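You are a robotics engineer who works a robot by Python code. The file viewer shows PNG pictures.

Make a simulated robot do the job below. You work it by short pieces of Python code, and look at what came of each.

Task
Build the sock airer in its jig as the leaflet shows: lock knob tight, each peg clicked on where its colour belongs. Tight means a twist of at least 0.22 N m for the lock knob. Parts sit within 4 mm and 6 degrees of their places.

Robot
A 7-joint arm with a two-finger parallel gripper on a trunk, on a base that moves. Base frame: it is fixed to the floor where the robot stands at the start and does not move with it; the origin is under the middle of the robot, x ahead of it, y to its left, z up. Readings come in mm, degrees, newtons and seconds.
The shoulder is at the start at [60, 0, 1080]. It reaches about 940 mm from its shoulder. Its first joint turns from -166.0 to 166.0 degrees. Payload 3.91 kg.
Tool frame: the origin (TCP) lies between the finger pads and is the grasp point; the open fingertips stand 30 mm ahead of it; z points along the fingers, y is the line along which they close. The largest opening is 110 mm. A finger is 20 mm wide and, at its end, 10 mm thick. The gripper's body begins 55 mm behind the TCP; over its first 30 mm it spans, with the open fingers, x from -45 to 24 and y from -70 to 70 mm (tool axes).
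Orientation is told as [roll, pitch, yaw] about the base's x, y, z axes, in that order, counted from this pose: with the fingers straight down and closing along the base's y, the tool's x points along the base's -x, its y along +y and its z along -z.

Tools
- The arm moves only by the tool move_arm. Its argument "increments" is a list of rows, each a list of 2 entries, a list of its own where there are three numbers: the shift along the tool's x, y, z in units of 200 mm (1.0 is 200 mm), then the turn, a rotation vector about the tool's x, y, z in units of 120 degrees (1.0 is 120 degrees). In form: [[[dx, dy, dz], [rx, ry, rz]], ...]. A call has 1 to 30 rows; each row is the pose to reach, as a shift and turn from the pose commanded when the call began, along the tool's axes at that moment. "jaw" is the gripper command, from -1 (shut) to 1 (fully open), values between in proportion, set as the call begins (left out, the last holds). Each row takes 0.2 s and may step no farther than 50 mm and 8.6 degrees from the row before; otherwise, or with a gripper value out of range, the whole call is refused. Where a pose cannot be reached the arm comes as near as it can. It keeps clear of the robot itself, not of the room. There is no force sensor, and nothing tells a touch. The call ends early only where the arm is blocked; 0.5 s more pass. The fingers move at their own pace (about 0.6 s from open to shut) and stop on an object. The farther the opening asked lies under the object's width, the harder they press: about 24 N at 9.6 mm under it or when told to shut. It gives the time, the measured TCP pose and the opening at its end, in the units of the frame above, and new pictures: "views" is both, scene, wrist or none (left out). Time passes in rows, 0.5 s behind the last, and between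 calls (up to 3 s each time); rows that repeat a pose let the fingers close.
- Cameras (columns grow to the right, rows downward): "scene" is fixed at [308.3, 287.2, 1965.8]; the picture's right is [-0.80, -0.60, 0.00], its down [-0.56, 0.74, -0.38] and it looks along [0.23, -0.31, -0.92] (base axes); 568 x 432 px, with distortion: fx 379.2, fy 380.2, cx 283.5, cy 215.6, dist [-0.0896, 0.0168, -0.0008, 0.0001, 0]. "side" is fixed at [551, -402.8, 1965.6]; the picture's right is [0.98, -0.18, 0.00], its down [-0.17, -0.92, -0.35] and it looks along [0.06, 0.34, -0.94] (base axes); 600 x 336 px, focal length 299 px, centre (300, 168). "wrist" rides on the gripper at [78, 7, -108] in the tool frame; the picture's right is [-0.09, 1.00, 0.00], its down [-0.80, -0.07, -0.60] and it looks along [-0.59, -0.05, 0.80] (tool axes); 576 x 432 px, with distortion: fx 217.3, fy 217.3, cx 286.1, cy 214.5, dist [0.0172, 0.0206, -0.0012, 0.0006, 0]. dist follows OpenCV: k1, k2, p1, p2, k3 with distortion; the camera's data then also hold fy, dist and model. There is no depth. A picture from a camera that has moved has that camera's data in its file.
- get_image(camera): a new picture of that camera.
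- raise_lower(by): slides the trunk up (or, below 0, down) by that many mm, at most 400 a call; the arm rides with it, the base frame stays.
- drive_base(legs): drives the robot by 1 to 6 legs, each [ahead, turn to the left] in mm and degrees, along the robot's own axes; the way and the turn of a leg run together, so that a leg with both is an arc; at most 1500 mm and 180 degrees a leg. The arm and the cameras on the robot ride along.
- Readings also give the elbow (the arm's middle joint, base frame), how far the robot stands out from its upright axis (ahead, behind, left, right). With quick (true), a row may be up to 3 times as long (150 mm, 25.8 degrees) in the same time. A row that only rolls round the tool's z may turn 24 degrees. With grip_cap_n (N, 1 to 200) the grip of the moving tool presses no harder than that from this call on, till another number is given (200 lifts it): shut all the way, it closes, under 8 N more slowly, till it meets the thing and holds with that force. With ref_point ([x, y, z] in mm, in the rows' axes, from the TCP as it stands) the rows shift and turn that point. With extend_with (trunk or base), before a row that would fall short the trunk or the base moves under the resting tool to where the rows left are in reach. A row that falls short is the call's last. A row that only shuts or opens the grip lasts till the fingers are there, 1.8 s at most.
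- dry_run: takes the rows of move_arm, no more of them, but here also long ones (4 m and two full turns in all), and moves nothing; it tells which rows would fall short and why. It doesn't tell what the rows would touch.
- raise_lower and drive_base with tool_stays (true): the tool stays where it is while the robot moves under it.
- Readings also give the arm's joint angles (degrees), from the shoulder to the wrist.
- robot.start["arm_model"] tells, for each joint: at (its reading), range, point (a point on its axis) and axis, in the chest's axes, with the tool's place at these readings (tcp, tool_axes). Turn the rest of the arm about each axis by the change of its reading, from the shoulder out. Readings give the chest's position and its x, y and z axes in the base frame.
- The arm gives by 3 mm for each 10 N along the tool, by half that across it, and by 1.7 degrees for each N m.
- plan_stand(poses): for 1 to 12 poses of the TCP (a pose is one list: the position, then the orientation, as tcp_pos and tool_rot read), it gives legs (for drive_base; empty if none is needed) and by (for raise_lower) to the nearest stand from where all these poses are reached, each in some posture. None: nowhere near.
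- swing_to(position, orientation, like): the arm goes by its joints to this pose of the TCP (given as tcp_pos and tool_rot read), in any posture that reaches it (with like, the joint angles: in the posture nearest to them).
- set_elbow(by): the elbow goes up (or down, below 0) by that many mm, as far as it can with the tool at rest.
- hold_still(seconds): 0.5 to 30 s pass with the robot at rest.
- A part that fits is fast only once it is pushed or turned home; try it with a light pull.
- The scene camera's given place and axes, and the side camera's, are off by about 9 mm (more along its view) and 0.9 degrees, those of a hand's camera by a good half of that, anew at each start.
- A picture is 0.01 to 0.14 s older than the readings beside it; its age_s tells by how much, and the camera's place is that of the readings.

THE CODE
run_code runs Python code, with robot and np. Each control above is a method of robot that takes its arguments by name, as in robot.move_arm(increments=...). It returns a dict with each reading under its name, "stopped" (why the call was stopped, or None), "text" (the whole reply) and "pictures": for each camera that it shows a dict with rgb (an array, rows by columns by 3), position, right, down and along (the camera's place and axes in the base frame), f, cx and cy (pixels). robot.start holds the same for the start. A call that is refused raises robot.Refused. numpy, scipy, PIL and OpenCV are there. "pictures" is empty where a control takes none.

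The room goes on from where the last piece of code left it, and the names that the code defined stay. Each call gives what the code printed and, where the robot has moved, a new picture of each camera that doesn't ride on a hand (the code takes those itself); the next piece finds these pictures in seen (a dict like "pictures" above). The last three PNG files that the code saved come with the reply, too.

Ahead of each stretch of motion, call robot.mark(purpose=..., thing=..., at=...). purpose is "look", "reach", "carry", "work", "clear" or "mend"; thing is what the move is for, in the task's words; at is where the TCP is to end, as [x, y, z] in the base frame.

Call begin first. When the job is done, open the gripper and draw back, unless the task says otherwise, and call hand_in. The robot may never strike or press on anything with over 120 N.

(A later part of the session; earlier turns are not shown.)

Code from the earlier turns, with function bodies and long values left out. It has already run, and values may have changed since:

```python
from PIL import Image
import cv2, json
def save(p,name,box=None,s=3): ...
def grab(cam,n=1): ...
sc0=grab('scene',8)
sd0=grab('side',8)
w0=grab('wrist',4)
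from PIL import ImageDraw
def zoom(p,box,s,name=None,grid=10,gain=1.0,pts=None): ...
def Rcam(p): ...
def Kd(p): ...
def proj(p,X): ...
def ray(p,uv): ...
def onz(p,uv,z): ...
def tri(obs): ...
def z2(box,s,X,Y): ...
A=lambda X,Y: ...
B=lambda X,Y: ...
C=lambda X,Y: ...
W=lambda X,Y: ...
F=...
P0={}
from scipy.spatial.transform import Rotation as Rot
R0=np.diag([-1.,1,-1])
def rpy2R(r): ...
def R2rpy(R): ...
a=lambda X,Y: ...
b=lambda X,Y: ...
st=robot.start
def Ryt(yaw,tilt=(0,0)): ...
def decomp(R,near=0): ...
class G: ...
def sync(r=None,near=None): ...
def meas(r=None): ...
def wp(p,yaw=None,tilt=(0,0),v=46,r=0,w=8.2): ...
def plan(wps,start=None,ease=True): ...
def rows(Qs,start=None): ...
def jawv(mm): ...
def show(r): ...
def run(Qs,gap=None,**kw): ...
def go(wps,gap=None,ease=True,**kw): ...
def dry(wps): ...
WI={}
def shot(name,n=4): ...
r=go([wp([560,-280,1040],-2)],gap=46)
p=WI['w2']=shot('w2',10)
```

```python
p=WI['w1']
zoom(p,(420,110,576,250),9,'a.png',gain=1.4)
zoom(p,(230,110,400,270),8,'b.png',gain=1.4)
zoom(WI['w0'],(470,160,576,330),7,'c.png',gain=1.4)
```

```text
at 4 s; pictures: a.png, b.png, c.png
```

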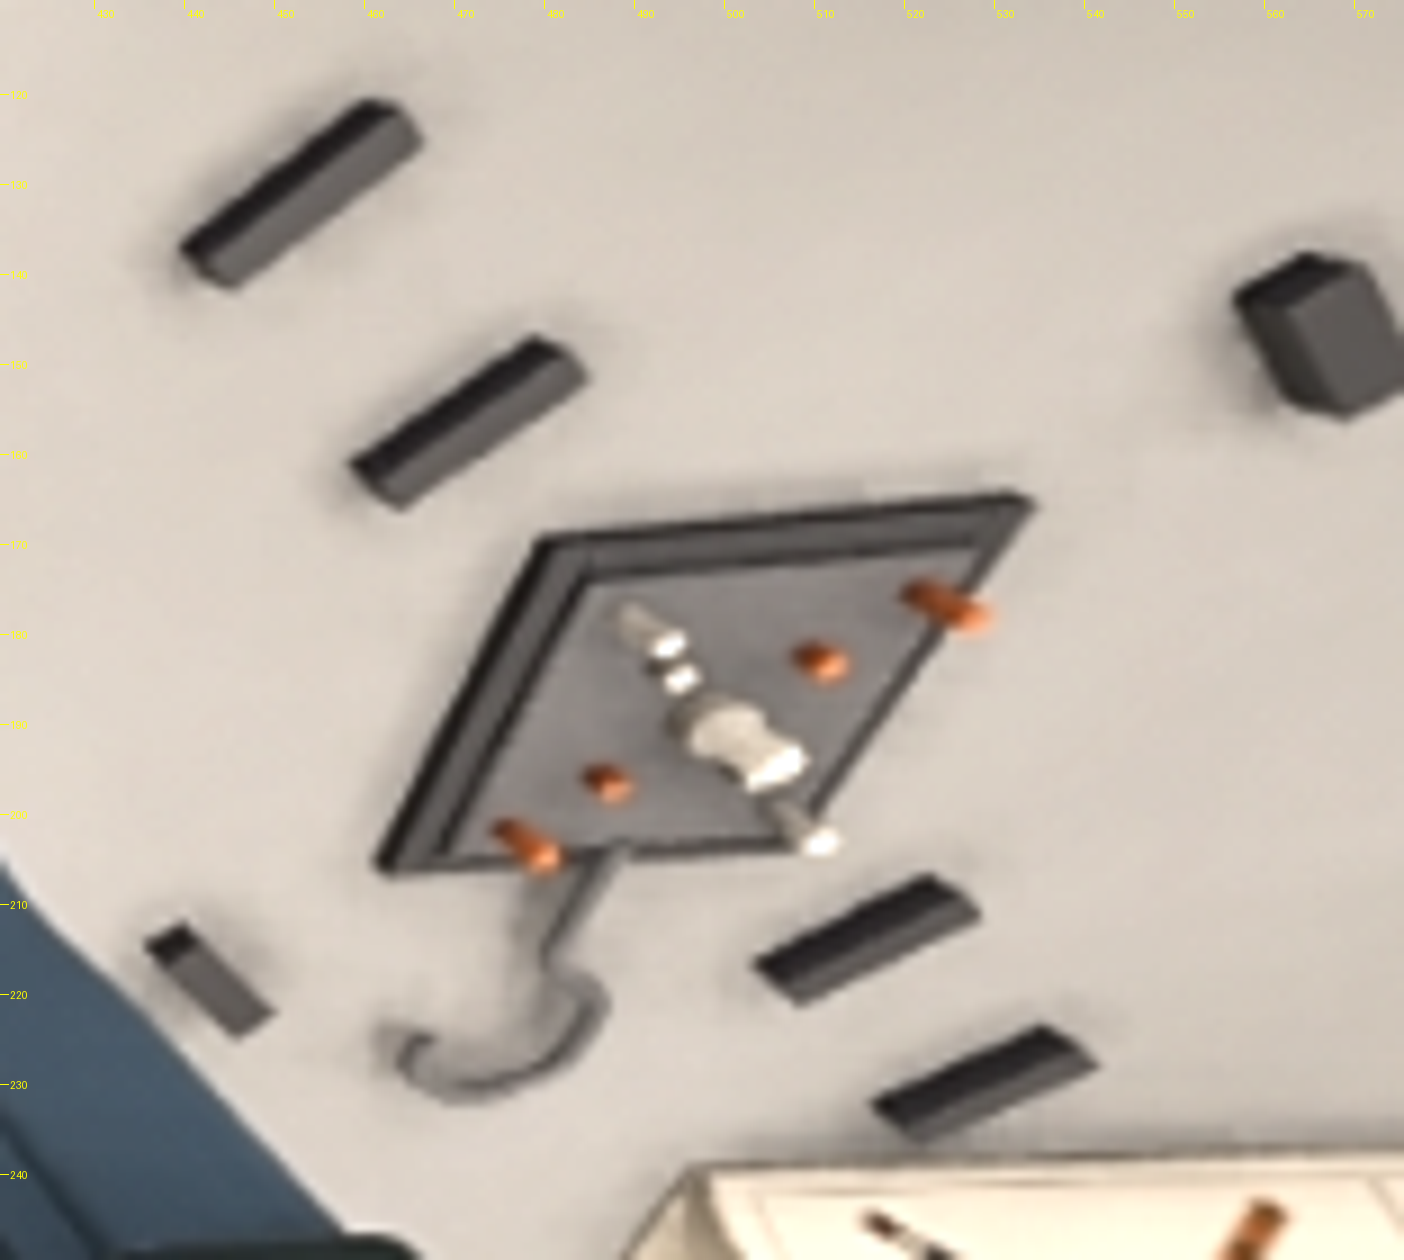

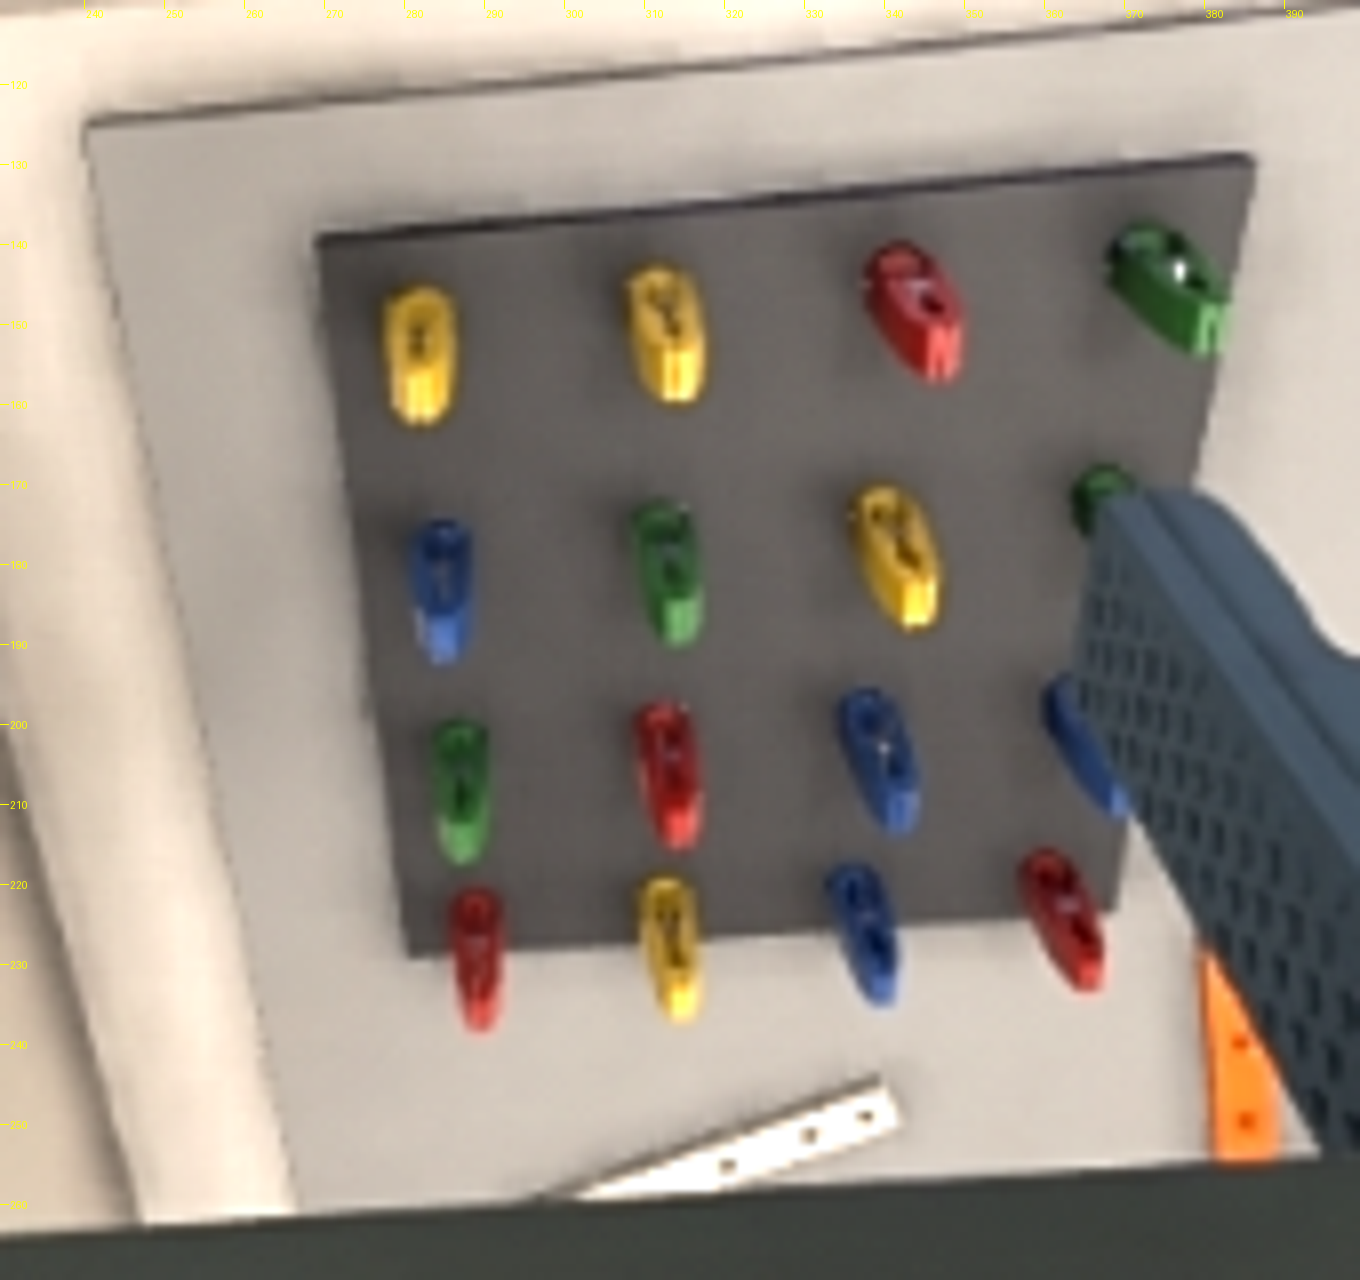

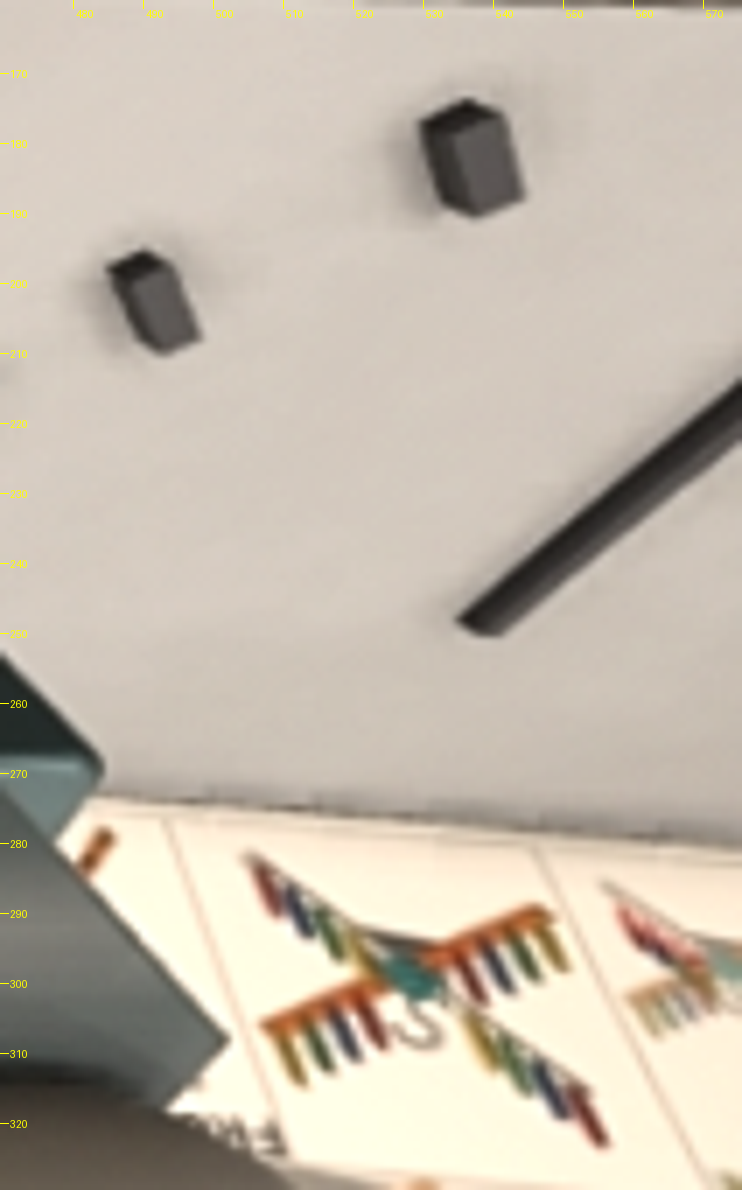

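```python
from scipy.optimize import least_squares
OBS=[]  # (image name, feature, uv, sigma)
def ob(img,box,s,sig,**f):
    for k,v in f.items(): OBS.append((img,k,z2(box,s,*v),sig))
for k,v in F.items():
    OBS.append(('sc0',k,v[0],0.5)); OBS.append(('sd0',k,v[1],0.5))
ob('w0',(240,150),10,0.5,tray_a=(935,957),tray_b=(1143,177),tray_c=(76,109),tray_d=(109,916),O1_h5=(1063,1018))
ob('w0',(350,150),9,0.5,pinO_near_out=(1013,662),pinO_near_in=(918,686),supW_near_out=(543,254))
ob('w0',(470,160),7,0.5,supO_near_out=(482,164),supO_near_in=(165,310))
ob('w1',(420,110),9,0.5,pinO_near_out=(975,617),pinO_near_in=(831,667),pinO_far_in=(616,787),pinO_far_out=(544,855),pinW_near_out=(666,642),pinW_near_in=(680,678),pinW_far_out=(820,843),stud=(776,766),supO_far_in=(218,992),supW_near_out=(318,200),supW_near_in=(485,430))
ob('w1',(230,110),8,0.5,tray_a=(1118,910),tray_b=(1256,166),tray_c=(315,248),tray_d=(408,958),W1_h0=(865,1115),W1_h1=(809,1135),W1_h2=(727,1165),O1_h4=(1240,1043),O1_h3=(1245,1120))
ob('w2',(430,40),7,0.5,pinW_near_out=(954,322),pinW_near_in=(910,434),pinO_far_in=(736,652),pinO_far_out=(610,760),pinW_far_in=(949,648),supO_far_in=(97,977))
ob('w2',(160,160),6,0.5,tray_a=(929,94),W1_h0=(626,374),W1_h1=(557,392),W1_h4=(216,501),W1_h5=(103,537),O1_h5=(1090,181),supO_far_out=(1386,306))
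FING=[((10,-1,109.9),(204.3,184.6)),((-10,-1,109.9),(212.0,207.0)),((10,1,109.9),(366.9,171.8)),((-10,1,109.9),(363.3,195.3)),
      ((10,-1,46),(249.7,181.3)),((-10,-1,46),(254.5,204.2)),((10,1,46),(318.7,175.5)),((-10,1,46),(318.3,199.2))]
FIX={'sc0':sc0,'sd0':sd0}
def nominal():
    ps=[WI[k] for k in WI]
    Rm=Rot.from_matrix([Rcam(p)@p['Rt'] for p in ps]).mean().as_matrix()
    pm=np.mean([(Rcam(p).T@Rm).T@(p['position']-p['tcp']) for p in ps],0)
    return Rm,pm
G.Rm,G.pm=nominal(); G.pm=np.array([78.,7.2,-108.2]); print(G.Rm,G.pm)
def toolpose(p):
    Rt=Rcam(p).T@G.Rm; return p['position']-Rt@G.pm,Rt
def corr(p,d):
    q=dict(p); R=Rcam(p); q['position']=p['position']+R.T@d[:3]
    R2=Rot.from_rotvec(np.radians(d[3:6])).as_matrix()@R
    q['right'],q['down'],q['along']=R2; return q
def toolcam(d):
    q=dict(w0); q.update(position=G.pm,right=G.Rm[0],down=G.Rm[1],along=G.Rm[2]); return corr(q,d)
G.dw=np.zeros(6);G.dsc=np.zeros(6);G.dsd=np.zeros(6);G.df=np.zeros(3); PT=dict(P0)
def cam(n):
    if isinstance(n,dict): return corr(n,G.dw)
    if n.startswith('sc'): return corr(FIX[n],G.dsc)
    if n.startswith('sd'): return corr(FIX[n],G.dsd)
    return corr(WI[n],G.dw)
def BA(extra=None,verbose=True):
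    from collections import Counter
    cnt=Counter(o[1] for o in OBS); names=[k for k in cnt if cnt[k]>1]; ix={k:i for i,k in enumerate(names)}
    for k in names:
        if k not in PT: PT[k]=tri([(cam(o[0]),o[2]) for o in OBS if o[1]==k])[0]
    imgs=sorted(set(o[0] for o in OBS)); grp={}
    for im in imgs:
        os=[o for o in OBS if o[0]==im and o[1] in ix]
        if os: grp[im]=(np.array([ix[o[1]] for o in os]),np.array([o[2] for o in os]),np.array([o[3] for o in os]),[o[1] for o in os])
    def res(x,pr=False):
        dw,dsc,dsd,df=x[:6],x[6:12],x[12:18],x[18:21]; X=x[21:].reshape(-1,3); out=[]
        for im,(i,uv,sg,nm) in grp.items():
            c=corr(FIX[im],dsc if im.startswith('sc') else dsd) if im in FIX else corr(WI[im],dw)
            e=proj(c,X[i])-uv; out.append((e/sg[:,None]).ravel())
            if pr: print(im,'rms',np.sqrt((e**2).mean()).round(2),[(n,ee.round(1)) for n,ee in zip(nm,e) if np.abs(ee).max()>0.9])
        fp=np.array([[np.sign(f[0][0])*(10+df[0]),f[0][1]*(f[0][2]/2+df[1]),30+df[2]] for f in FING])
        e=proj(toolcam(dw),fp)-np.array([f[1] for f in FING]); out.append(e.ravel()/0.4)
        if pr: print('fing',np.sqrt((e**2).mean()).round(2))
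        out+= [dw/np.array([3,3,4,.4,.4,.4]),dsc/np.array([6,6,10,.6,.6,.6]),dsd/np.array([6,6,10,.6,.6,.6]),df/0.5]
        if extra: out.append(np.array(extra({k:X[ix[k]] for k in names})))
        return np.concatenate(out)
    x0=np.r_[G.dw,G.dsc,G.dsd,G.df,np.array([PT[k] for k in names]).ravel()]
    s=least_squares(res,x0,loss='soft_l1',x_scale='jac'); x=s.x
    G.dw,G.dsc,G.dsd,G.df=x[:6],x[6:12],x[12:18],x[18:21]
    sd=np.sqrt(np.diag(np.linalg.inv(s.jac.T@s.jac)))
    for k in names: PT[k]=x[21:].reshape(-1,3)[ix[k]]
    res(x,True); print('dw',G.dw.round(2),sd[:6].round(2),'mount',toolcam(G.dw)['position'].round(2),'df',G.df.round(2)); print('dsc',G.dsc.round(2),'dsd',G.dsd.round(2))
    if verbose:
        for k in names: print(k,PT[k].round(1),sd[21:].reshape(-1,3)[ix[k]].round(1))
BA()
```

```text
[[-8.76571549e-02  9.96150615e-01  4.19405192e-04]
 [-8.00922396e-01 -7.02275180e-02 -5.94635529e-01]
 [-5.92317094e-01 -5.24599697e-02  8.03995281e-01]] [  78.     7.2 -108.2]
sc0 rms 0.12 []
sd0 rms 0.13 []
w0 rms 0.24 []
w1 rms 0.22 []
w2 rms 0.14 []
fing 0.2
dw [-1.64 -2.05  3.6  -0.02 -0.71 -0.1 ] [0.31 0.51 1.1  0.14 0.09 0.12] mount [  77.66    5.53 -104.09] df [-0.56  0.58 -0.08]
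dsc [ 2.35 -2.24  7.1  -0.52 -0.59 -0.  ] dsd [-0.78  4.11  0.63  0.08  0.44 -0.1 ]
stud [586.3  28.4 889.2] [1.4 1.9 2.4]
pinO_far_out [611.8  -5.4 879.5] [1.  1.8 2. ]
pinO_far_in [599.   11.5 872.4] [0.9 1.8 2. ]
pinO_near_out [560.4  63.5 879.9] [1.3 1.9 2.3]
pinO_near_in [573.2  47.2 872.3] [1.4 1.9 2.3]
pinW_far_out [621.   54.3 880.7] [1.5 2.  2.5]
pinW_far_in [603.6  42.2 872.6] [0.9 2.  2. ]
pinW_near_out [551.4   3.6 880.2] [0.8 1.8 1.9]
pinW_near_in [568.2  15.7 872.6] [0.8 1.8 1.9]
supO_far_out [ 700.7 -127.7  863.6] [1.7 1.3 2.7]
supO_far_in [653.5 -63.8 864.1] [1.3 1.6 2.4]
supO_near_out [470.2 185.8 865.7] [1.3 2.3 2.5]
supO_near_in [517.6 121.6 866.3] [1.4 2.1 2.5]
supW_far_out [741.7 143.3 865.4] [2.3 2.3 4.7]
supW_far_in [678.1  95.6 866.3] [2.  2.1 4.6]
supW_near_out [429.  -86.4 865.8] [1.2 1.6 2.4]
supW_near_in [493.5 -39.4 865.5] [1.3 1.7 2.5]
O1_h0 [ 825.1 -193.8  863.5] [2.4 1.7 4.7]
O1_h1 [ 804.7 -195.1  862.1] [2.4 1.7 4.7]
O1_h2 [ 773.3 -197.9  860.9] [2.3 1.7 4.6]
O1_h5 [ 653.7 -205.9  861.8] [1.5 0.9 2.8]
O2_h0 [923.8 -96.  862.3] [2.9 1.9 4.8]
O2_h1 [ 917.9 -116.1  862.6] [2.9 1.9 4.8]
O2_h2 [ 909.7 -147.9  859.6] [2.8 1.8 4.8]
O2_h5 [ 875.7 -261.   860.3] [2.7 1.8 4.8]
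W1_h0 [ 700.9 -330.9  860.1] [1.8 0.9 2.8]
W1_h1 [ 705.8 -351.5  859.5] [1.8 0.9 2.7]
W1_h5 [ 744.2 -498.8  859.2] [2.  1.8 2.9]
W2_h0 [ 790.7 -478.8  858.4] [2.5 2.1 5.2]
W2_h1 [ 795.8 -458.7  858.3] [2.5 2.1 5.1]
W2_h5 [ 830.4 -310.8  859. ] [2.6 1.8 5. ]
tray_a [ 625.3 -244.1  861.4] [1.4 1.  2.8]
tray_b [ 394.5 -209.5  861.6] [1.2 1.2 2.7]
tray_c [ 359.  -435.3  863.1] [1.4 1.2 3.6]
knob [599.7 389.4 871.6] [2.1 3.3 5.4]
leaf_br [767.3  87.4 859. ] [2.3 2.2 4.7]
leaf_tr [ 916.9   59.  1116.2] [2.8 2.2 3.6]
leaf_tl [ 988.9  474.3 1116.2] [3.9 3.7 4.5]
leaf_bl [837.9 500.5 859.9] [3.4 4.1 6.1]
tray_d [ 599.1 -472.9  850.2] [17.5  5.2 20.3]
at 4 s; pictures: none, as the robot has not moved
```

```python
def tp(p=None):
    p=p or G.p
    x,R=toolpose(p); y,t=decomp(R,G.cmd[3]); return np.r_[x,y,t]
def look(name,n=4):
    G.p=shot(name,n); print(name,'pose',tp().round(2),'-cmd',(tp()-G.cmd).round(2)); return G.p
for k in WI: print(k,(tp(WI[k])-WI[k]['cmd']).round(2))
robot.mark(purpose='reach',thing='first orange arm',at=[791,-196,885])
go([wp([785,-198,945],4,r=25),wp([791,-196,925],4,v=25)])
p=look('w3',8); save(p,'a.png',None,2.5)
c=cam('w3'); zoom(p,(200,0,400,270),5,'b.png',gain=1.3,pts=proj(c,[PT[k] for k in PT if k.startswith('O1')]))
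```

```text
w0 [-0.51  0.75  0.26 -0.06  0.07  0.05]
w1 [ 1.86 -0.65 -0.16 -0.02 -0.09 -0.11]
w2 [-0.31 -0.18 -0.98  0.18  0.1  -0.03]
t 5.5 meas [ 7.941e+02 -1.976e+02  9.253e+02  3.800e+00 -2.000e-01 -1.000e-02] cmd [ 791. -196.  925.    4.    0.    0.] gap 46.0 q [-148.8, -66.6, -125.9, 62.7, -51.3, 72.8, 5.2] stopped None
w3 pose [ 7.9547e+02 -1.9912e+02  9.2425e+02  3.8300e+00 -2.3000e-01 -3.0000e-02] -cmd [ 4.47 -3.12 -0.75 -0.17 -0.23 -0.03]
at 6 s; pictures: scene, side, a.png, b.png
```

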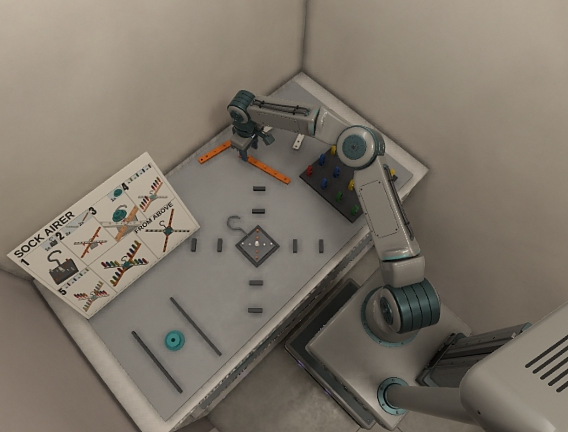

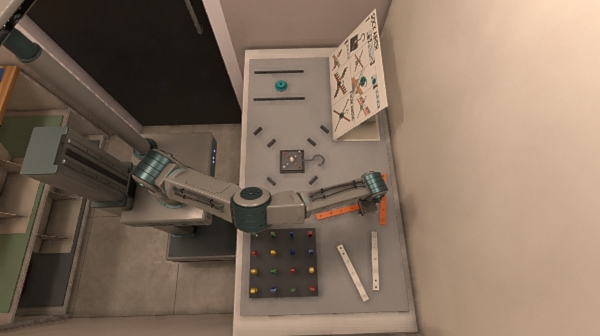

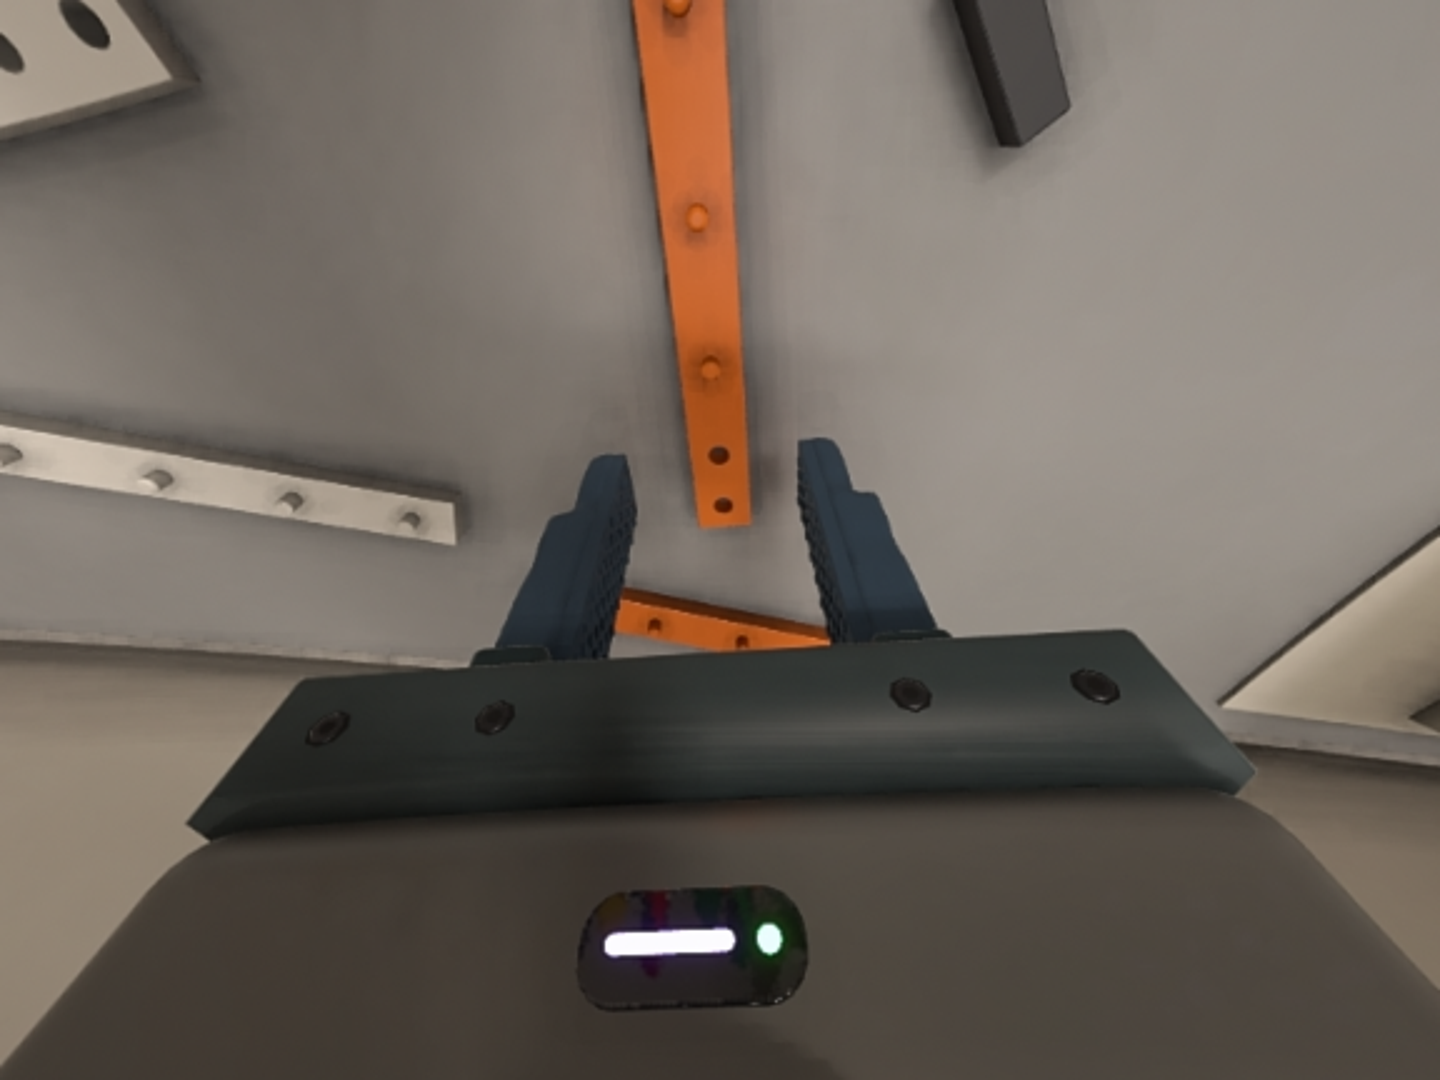

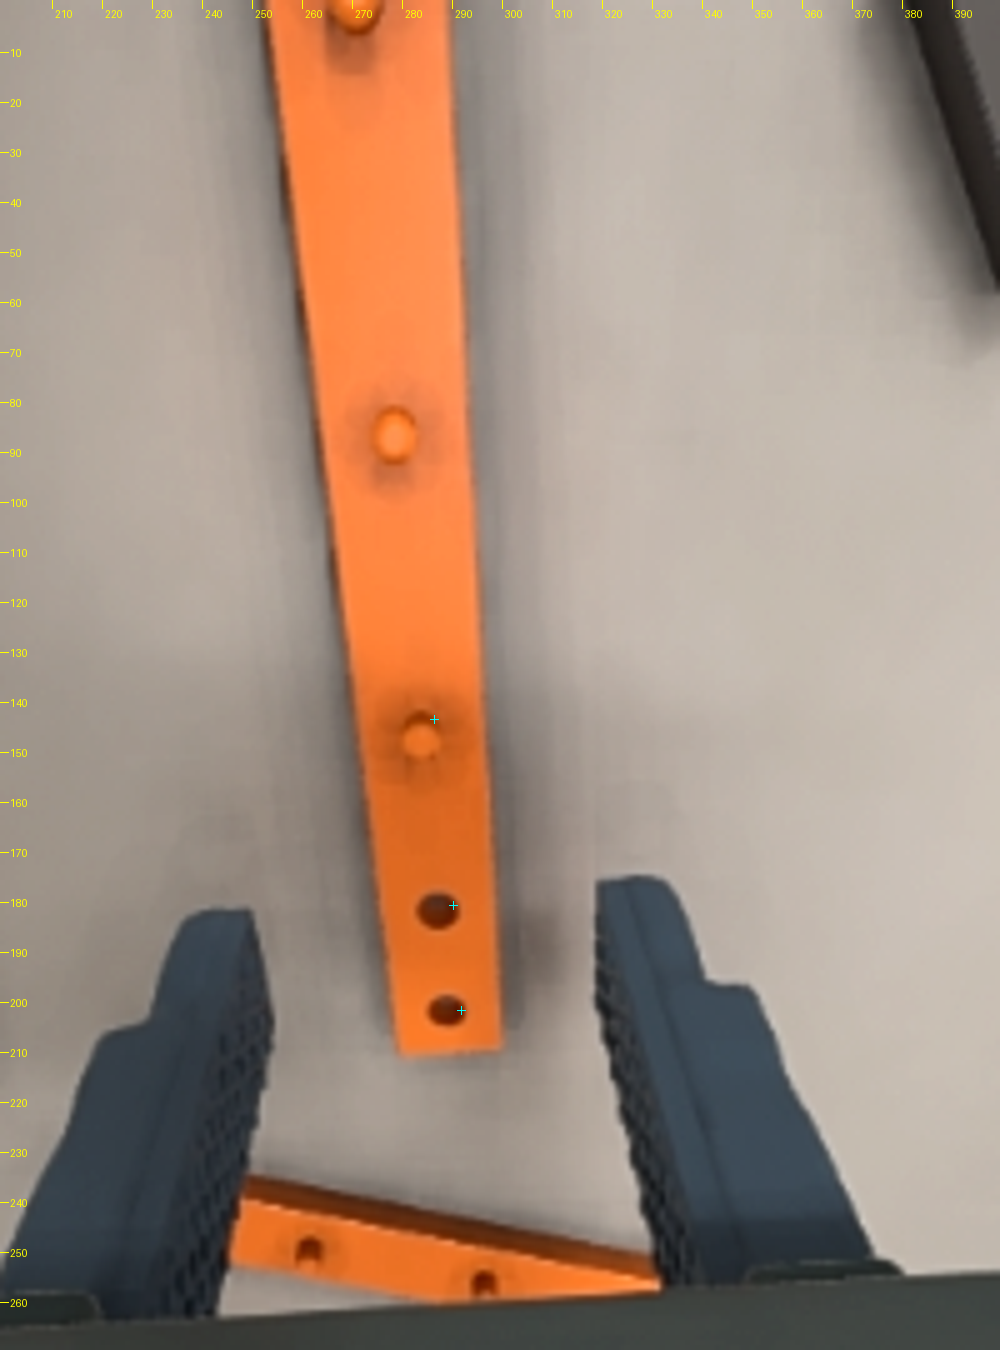

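```python
p=look('w3b',8)
AM=robot.start['arm_model']
def FK(q,chest=None):
    T=np.eye(4); pts=[]
    for i in range(7):
        a=np.array(AM['axis'][i]); a=a/np.linalg.norm(a); o=np.array(AM['point'][i])
        R=Rot.from_rotvec(a*np.radians(q[i]-AM['at'][i])).as_matrix(); M=np.eye(4); M[:3,:3]=R; M[:3,3]=o-R@o
        pts.append((T@np.r_[o,1])[:3]); T=T@M
    x=(T@np.r_[AM['tcp'],1])[:3]; R=T[:3,:3]@np.array(AM['tool_axes']).T
    Rc=Rot.from_euler('z',-8.6,degrees=True).as_matrix(); c=np.array([99.2,-7.2,1080 if chest is None else chest])
    return Rc@x+c,Rc@R,np.array(pts)@Rc.T+c
print(FK(G.last['joint angles'])[0],G.last['elbow'],G.last['chest position'],G.last['trunk travel left (down, up)'])
for name,w in dict(Onear=wp([553,73,910],-53.5),Wfar=wp([630,61,910],36.5),knob=wp([600,389,900],0),Wfarout=wp([741,143,910],36.5),Onearout=wp([470,186,910],36.5),Wnearout=wp([429,-86,910],36.5)).items():
    print(name); dry([wp([791,-196,960],4),w])
```

```text
w3b pose [ 7.9547e+02 -1.9912e+02  9.2425e+02  3.8300e+00 -2.3000e-01 -3.0000e-02] -cmd [ 4.47 -3.12 -0.75 -0.17 -0.23 -0.03]
[ 794.49438096 -197.22305365  924.622566  ] [452.6, -221.7, 1209.9] [100.5, -7.9, 1078.8] [-525.0, 85.0]
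Onear
10 rows
every row is in reach
Wfar
9 rows
every row is in reach
knob
16 rows
would fall short: row 11, 12, 13, 14, 15, 16 (row 11: joint 1, 2 at its end (1 is at the shoulder); short by 28.0 mm and 0.0 degrees; another posture of the arm reaches the last pose; with extend_with the robot looks for a place from which the rows are in reach)
Wfarout
10 rows
would fall short: row 10 (row 10: joint 1, 2 at its end (1 is at the shoulder); short by 12.0 mm and 1.0 degrees; another posture of the arm reaches the last pose; with extend_with the robot looks for a place from which the rows are in reach)
Onearout
13 rows
every row is in reach
Wnearout
11 rows
every row is in reach
at 6 s; pictures: scene, side
```

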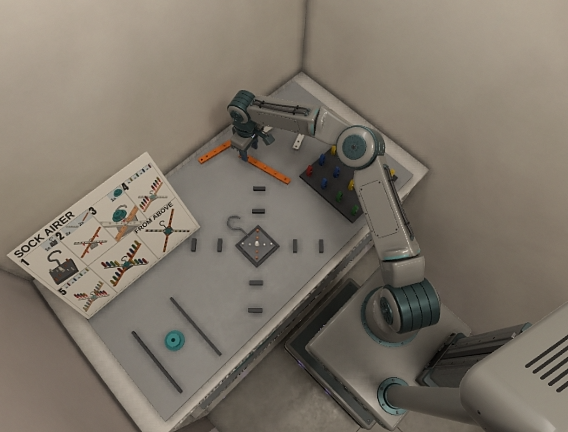

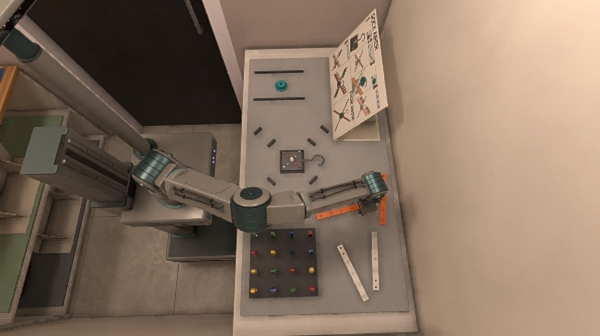

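```python
def ortho(c,ctr,size,z,yaw=0,res=8,name=None,gain=1.3,pts=None,grid=10,raw=False):
    # picture: right = direction yaw, up = yaw+90
    e1=np.array([np.cos(np.radians(yaw)),np.sin(np.radians(yaw))]); e2=np.array([-e1[1],e1[0]])
    w,h=int(size[0]*res),int(size[1]*res)
    a=(np.arange(w)-(w-1)/2)/res; b=-(np.arange(h)-(h-1)/2)/res
    A_,B_=np.meshgrid(a,b); XY=np.array(ctr[:2])+A_[...,None]*e1+B_[...,None]*e2
    X=np.concatenate([XY,np.full((h,w,1),z)],2).reshape(-1,3)
    uv=proj(c,X).reshape(h,w,2).astype(np.float32)
    im=cv2.remap(c['rgb'],uv[...,0],uv[...,1],cv2.INTER_CUBIC)
    if raw: return im,XY
    I=Image.fromarray(np.clip(im*float(gain),0,255).astype(np.uint8)); d=ImageDraw.Draw(I)
    if grid:
        for t in np.arange(-(size[0]//2//grid)*grid,size[0]/2,grid):
            x=t*res+(w-1)/2; d.line([x,0,x,8],fill=(255,255,0)); d.text((x+2,8),'%d'%t,fill=(255,255,0))
        for t in np.arange(-(size[1]//2//grid)*grid,size[1]/2,grid):
            y=-t*res+(h-1)/2; d.line([0,y,8,y],fill=(255,255,0)); d.text((10,y-5),'%d'%t,fill=(255,255,0))
    if pts is not None:
        for q in pts:
            v=np.array(q[:2])-np.array(ctr[:2]); x=v@e1*res+(w-1)/2; y=-(v@e2)*res+(h-1)/2
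            d.line([x-5,y,x+5,y],fill=(0,255,255)); d.line([x,y-5,x,y+5],fill=(0,255,255))
    if name: I.save(name)
    return I
def blob(c,X,rad=7,dark=True,ch=0,res=6):
    X=np.array(X,float)
    for it in range(3):
        im,XY=ortho(c,X,(2*rad,2*rad),X[2],res=res,raw=True); g=im[...,ch].astype(float)
        if not dark: g=-g
        rr=np.linalg.norm(XY-X[:2],axis=2)
        bg=np.median(g[(rr>rad*0.7)&(rr<rad)]); fg=np.percentile(g[rr<rad],6)
        m=(g<(bg+fg)/2)&(rr<rad)
        n,lab,stt,_=cv2.connectedComponentsWithStats(m.astype(np.uint8)); k=1+np.argmax(stt[1:,4]); m=lab==k
        cs,_=cv2.findContours(m.astype(np.uint8),cv2.RETR_EXTERNAL,cv2.CHAIN_APPROX_NONE); m2=np.zeros(m.shape,np.uint8); cv2.drawContours(m2,cs,-1,1,-1); m=m2>0
        X[:2]=XY[m].mean(0)
    return X,2*np.sqrt(m.sum()/np.pi)/res
c=cam('w3')
for k in ('O1_h0','O1_h1','W1_h0'):
    X,d=blob(c,[*PT[k][:2],861]); print(k,X.round(1),d.round(2),proj(c,X)); OBS.append(('w3',k,proj(c,X)[0],0.4))
ortho(c,(790,-250),(260,330),861,yaw=0,res=4,name='a.png')
zoom(WI['w3'],(360,0,460,80),10,'b.png',gain=1.5)
zoom(WI['w3'],(0,150,200,240),7,'c.png',gain=1.5)
```

```text
O1_h0 [ 826.8 -196.3  861. ] 6.65 [[288.98829842 201.70508759]]
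O1_h1 [ 806.3 -197.7  861. ] 6.97 [[287.17667925 181.67803593]]
Traceback (most recent call last):
  File "code15", line 38, in <module>
    X,d=blob(c,[*PT[k][:2],861]); print(k,X.round(1),d.round(2),proj(c,X)); OBS.append(('w3',k,proj(c,X)[0],0.4))
        ~~~~^^^^^^^^^^^^^^^^^^^^
  File "code15", line 32, in blob
    n,lab,stt,_=cv2.connectedComponentsWithStats(m.astype(np.uint8)); k=1+np.argmax(stt[1:,4]); m=lab==k
                                                                          ~~~~~~~~~^^^^^^^^^^^
ValueError: attempt to get argmax of an empty sequence
at 6 s; pictures: none, as the robot has not moved
```

```python
ortho(c,(790,-250),(260,330),861,yaw=0,res=4,name='a.png')
zoom(WI['w3'],(360,0,460,80),10,'b.png',gain=1.5)
zoom(WI['w3'],(0,0,200,240),6,'c.png',gain=1.5,pts=proj(c,[PT[k] for k in PT if k[0]=='W']))
```

```text
at 6 s; pictures: a.png, b.png, c.png
```

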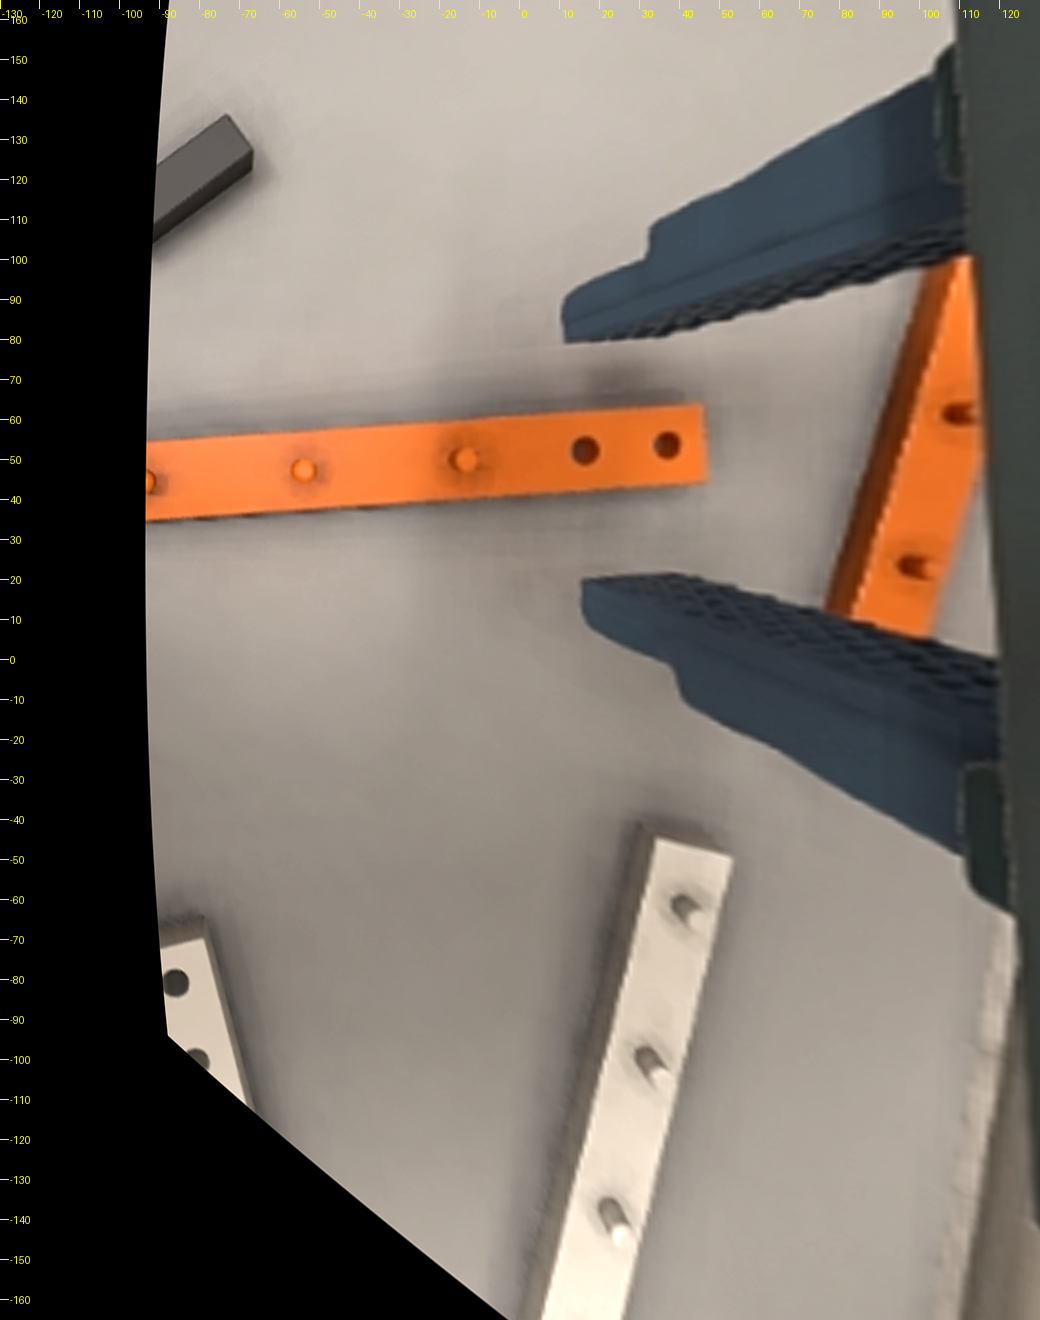

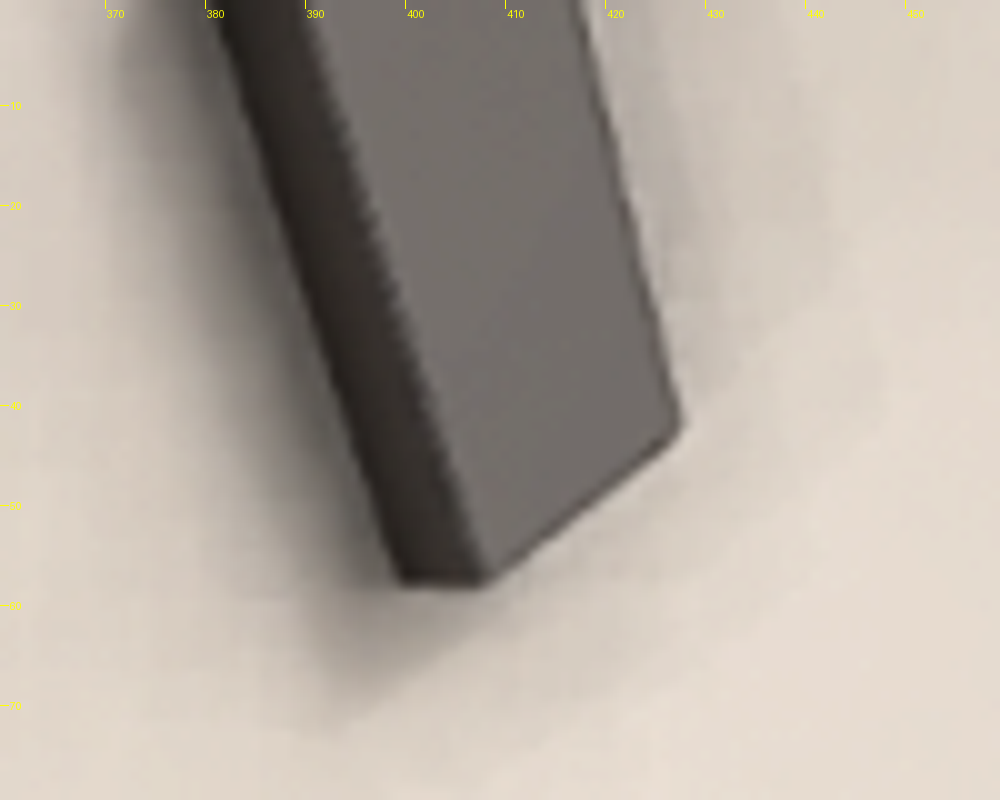

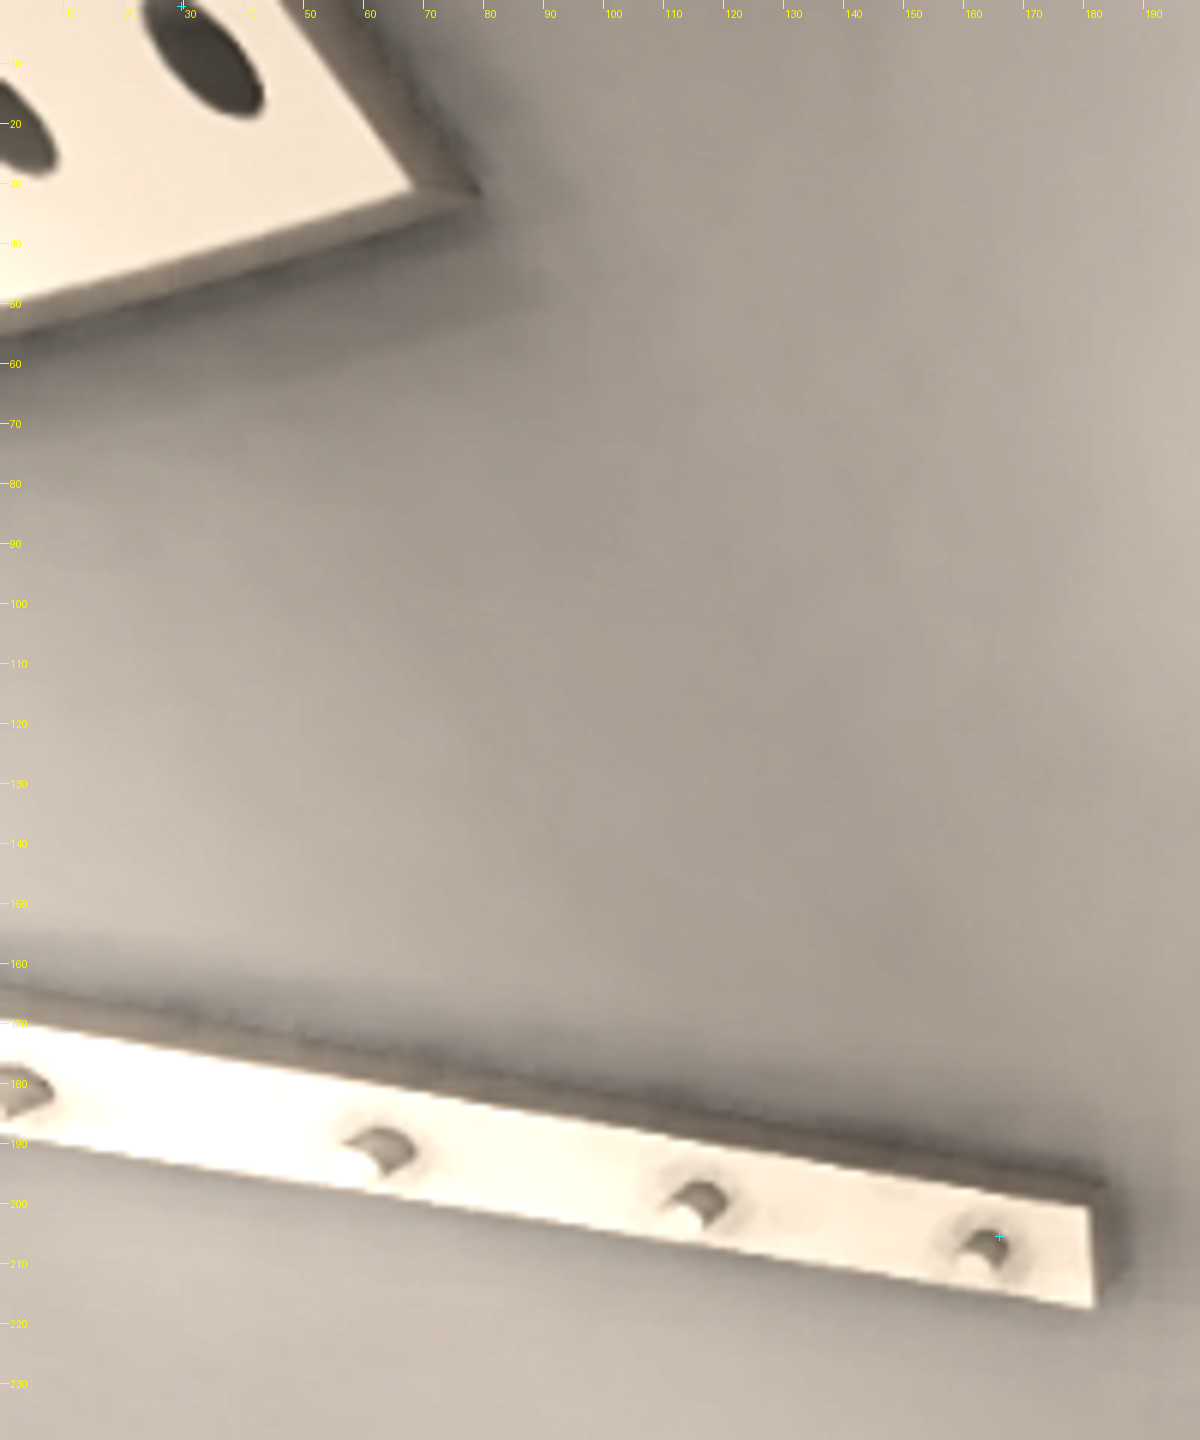

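```python
ob('w3',(360,0),10,0.4,sOfoA=(487,587),sOfoB=(686,425))
ob('w2',(160,160),6,0.4,sOfoA=(1401,363),sOfoB=(1440,340),W1_cA=(646,336))
ob('w3',(0,0),6,0.5,W1_h0=(203,52))
G.dp={}
def cam(n):
    if isinstance(n,dict): return corr(n,G.dw)
    if n.startswith('sc'): return corr(FIX[n],G.dsc)
    if n.startswith('sd'): return corr(FIX[n],G.dsd)
    return corr(WI[n],G.dw+G.dp.get(n,0))
def BA(extra=None,verbose=True,sp=(0.7,0.07)):
    from collections import Counter
    cnt=Counter(o[1] for o in OBS); names=[k for k in cnt if cnt[k]>1]; ix={k:i for i,k in enumerate(names)}
    for k in names:
        if k not in PT: PT[k]=tri([(cam(o[0]),o[2]) for o in OBS if o[1]==k])[0]
    imgs=sorted(set(o[0] for o in OBS)); grp={}
    for im in imgs:
        os=[o for o in OBS if o[0]==im and o[1] in ix]
        if os: grp[im]=(np.array([ix[o[1]] for o in os]),np.array([o[2] for o in os]),np.array([o[3] for o in os]),[o[1] for o in os])
    wi=[k for k in grp if k not in FIX]; n0=21+6*len(wi)
    def res(x,pr=False):
        dw,dsc,dsd,df=x[:6],x[6:12],x[12:18],x[18:21]; dp=x[21:n0].reshape(-1,6); X=x[n0:].reshape(-1,3); out=[]
        for im,(i,uv,sg,nm) in grp.items():
            c=corr(FIX[im],dsc if im.startswith('sc') else dsd) if im in FIX else corr(WI[im],dw+dp[wi.index(im)])
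            e=proj(c,X[i])-uv; out.append((e/sg[:,None]).ravel())
            if pr: print(im,'rms',np.sqrt((e**2).mean()).round(2),dp[wi.index(im)].round(2) if im in wi else '',[(n,ee.round(1)) for n,ee in zip(nm,e) if np.abs(ee).max()>0.9])
        fp=np.array([[np.sign(f[0][0])*(10+df[0]),f[0][1]*(f[0][2]/2+df[1]),30+df[2]] for f in FING])
        e=proj(toolcam(dw),fp)-np.array([f[1] for f in FING]); out.append(e.ravel()/0.4)
        if pr: print('fing',np.sqrt((e**2).mean()).round(2))
        out+= [dw/np.array([3,3,4,.4,.4,.4]),dsc/np.array([6,6,10,.6,.6,.6]),dsd/np.array([6,6,10,.6,.6,.6]),df/0.5,(dp/np.repeat(sp,3)).ravel()]
        if extra: out.append(np.array(extra({k:X[ix[k]] for k in names})))
        return np.concatenate(out)
    x0=np.r_[G.dw,G.dsc,G.dsd,G.df,np.array([G.dp.get(k,np.zeros(6)) for k in wi]).ravel(),np.array([PT[k] for k in names]).ravel()]
    s=least_squares(res,x0,x_scale='jac'); x=s.x
    G.dw,G.dsc,G.dsd,G.df=x[:6],x[6:12],x[12:18],x[18:21]
    for i,k in enumerate(wi): G.dp[k]=x[21+6*i:27+6*i]
    sd=np.sqrt(np.diag(np.linalg.inv(s.jac.T@s.jac)))
    for k in names: PT[k]=x[n0:].reshape(-1,3)[ix[k]]
    res(x,True); print('dw',G.dw.round(2),sd[:6].round(2),'mount',toolcam(G.dw)['position'].round(2),'df',G.df.round(2))
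    for k in names:
        if verbose is True or (verbose and any(k.startswith(v) for v in verbose)): print(k,PT[k].round(1),sd[n0:].reshape(-1,3)[ix[k]].round(1))
def level(P):
    out=[]
    for grp in ([k for k in P if k[:2] in('O1','O2','W1','W2') and k[-2:] in('h0','h1')],[k for k in P if k.startswith('sup') or k.startswith('sOfo')],[k for k in P if k.startswith('pin') and k.endswith('in')],[k for k in P if k.startswith('pin') and k.endswith('out')],[k for k in P if k.startswith('tray')]):
        z=np.array([P[k][2] for k in grp]); out+=list((z-z.mean())/0.3)
    return out
BA(level)
c=cam('w3')
def height(c,top,bot,ztop):
    X=onz(c,top,ztop)[0]; zs=np.arange(ztop-30,ztop+30,0.05); e=np.linalg.norm(proj(c,np.c_[np.tile(X[:2],(len(zs),1)),zs])-bot,axis=1); return X,ztop-zs[e.argmin()],e.min()
print(height(c,z2((0,0),6,414,187),z2((0,0),6,482,197),PT['O1_h0'][2]))
print(height(c,z2((0,0),6,1088,1208),z2((0,0),6,1108,1182),PT['O1_h0'][2]))
print(height(c,z2((360,0),10,487,587),z2((360,0),10,399,585),PT['sOfoA'][2]))
```

```text
sc0 rms 0.15  []
sd0 rms 0.13  []
w0 rms 0.17 [-0.03 -0.08 -0.15 -0.01 -0.02  0.01] []
w1 rms 0.2 [ 0.25 -0.19 -0.37 -0.01 -0.04 -0.  ] []
w2 rms 0.14 [-0.36  0.25  0.96  0.03  0.05 -0.01] []
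w3 rms 0.04 [ 0.19  0.04 -0.49 -0.01 -0.01  0.01] []
fing 0.17
dw [-0.53 -2.37  3.78  0.1  -0.33 -0.08] [0.36 0.48 0.91 0.13 0.12 0.11] mount [  77.7     6.64 -103.76] df [-0.58  0.52 -0.11]
stud [588.9  27.8 885.9] [1.4 1.5 2. ]
pinO_far_out [614.4  -6.4 876.6] [1.  1.2 1.5]
pinO_far_in [601.7  10.7 869. ] [1.  1.3 1.5]
pinO_near_out [563.   62.7 876.6] [1.2 1.4 1.5]
pinO_near_in [575.9  46.4 869. ] [1.3 1.4 1.5]
pinW_far_out [624.1  54.  876.6] [1.4 1.4 1.5]
pinW_far_in [606.5  41.4 869. ] [1.1 1.4 1.5]
pinW_near_out [553.9   3.1 876.6] [0.9 1.3 1.5]
pinW_near_in [570.9  15.2 869. ] [1.  1.3 1.5]
supO_far_out [ 703.2 -129.4  861.4] [1.2 1.  1.4]
supO_far_in [656.1 -65.1 861.4] [1.1 1.1 1.4]
supO_near_out [473.3 185.5 861.4] [1.4 1.8 1.4]
supO_near_in [520.9 121.4 861.4] [1.4 1.6 1.4]
supW_far_out [745.5 142.5 861.4] [1.8 1.8 1.4]
supW_far_in [681.8  94.9 861.4] [1.7 1.8 1.4]
supW_near_out [431.3 -86.5 861.5] [1.  1.1 1.4]
supW_near_in [495.8 -39.6 861.4] [1.2 1.3 1.4]
O1_h0 [ 828.7 -196.3  858.4] [1.2 0.8 1.4]
O1_h1 [ 807.7 -197.6  858.4] [1.1 0.8 1.4]
O1_h2 [ 776.  -200.1  858.3] [2.  1.6 4.3]
O1_h5 [ 656.  -207.6  859.7] [1.5 0.9 2.4]
O2_h0 [927.9 -98.4 858.4] [2.  1.7 1.4]
O2_h1 [ 922.  -118.5  858.4] [2.  1.7 1.4]
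O2_h2 [ 913.  -150.3  857. ] [2.5 1.7 4.4]
O2_h5 [ 878.5 -263.6  858.1] [2.4 1.7 4.4]
W1_h0 [ 702.7 -333.   858.4] [0.9 0.8 1.3]
W1_h1 [ 707.6 -353.8  858.4] [1.3 0.9 1.4]
W1_h5 [ 745.3 -501.6  859.3] [1.8 1.7 2.6]
W2_h0 [ 792.  -481.3  858.4] [1.8 1.6 1.4]
W2_h1 [ 797.2 -461.2  858.4] [1.8 1.6 1.4]
W2_h5 [ 832.9 -313.4  856.9] [2.2 1.8 4.4]
tray_a [ 627.1 -246.   859.6] [1.2 0.8 1.8]
tray_b [ 395.8 -210.6  859.6] [1.  1.  1.8]
tray_c [ 360.1 -437.4  859.7] [1.1 1.  1.8]
knob [603.7 390.1 866.9] [2.1 2.5 4.9]
leaf_br [771.   86.2 855.4] [2.2 1.8 4.4]
leaf_tr [ 920.9   57.9 1113.6] [2.5 1.7 3.3]
leaf_tl [ 994.6  474.8 1112.5] [3.5 2.8 4.1]
leaf_bl [843.2 500.8 855.2] [3.2 3.1 5.5]
tray_d [ 591.4 -473.   859.6] [2.  1.3 1.8]
sOfoA [ 723.5 -122.2  861.4] [0.9 0.8 1.4]
sOfoB [ 716.6 -113.4  861.4] [0.9 0.8 1.4]
(array([ 710.15611889, -321.53320003,  858.42875075]), np.float64(8.150000000019872), np.float64(0.09497013503235201))
(array([ 825.88252039, -296.44552741,  858.42875075]), np.float64(7.800000000020191), np.float64(0.20134900914525083))
(array([ 723.48784616, -122.18561995,  861.37121259]), np.float64(12.900000000015552), np.float64(0.21913041242634423))
at 6 s; pictures: none, as the robot has not moved
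```

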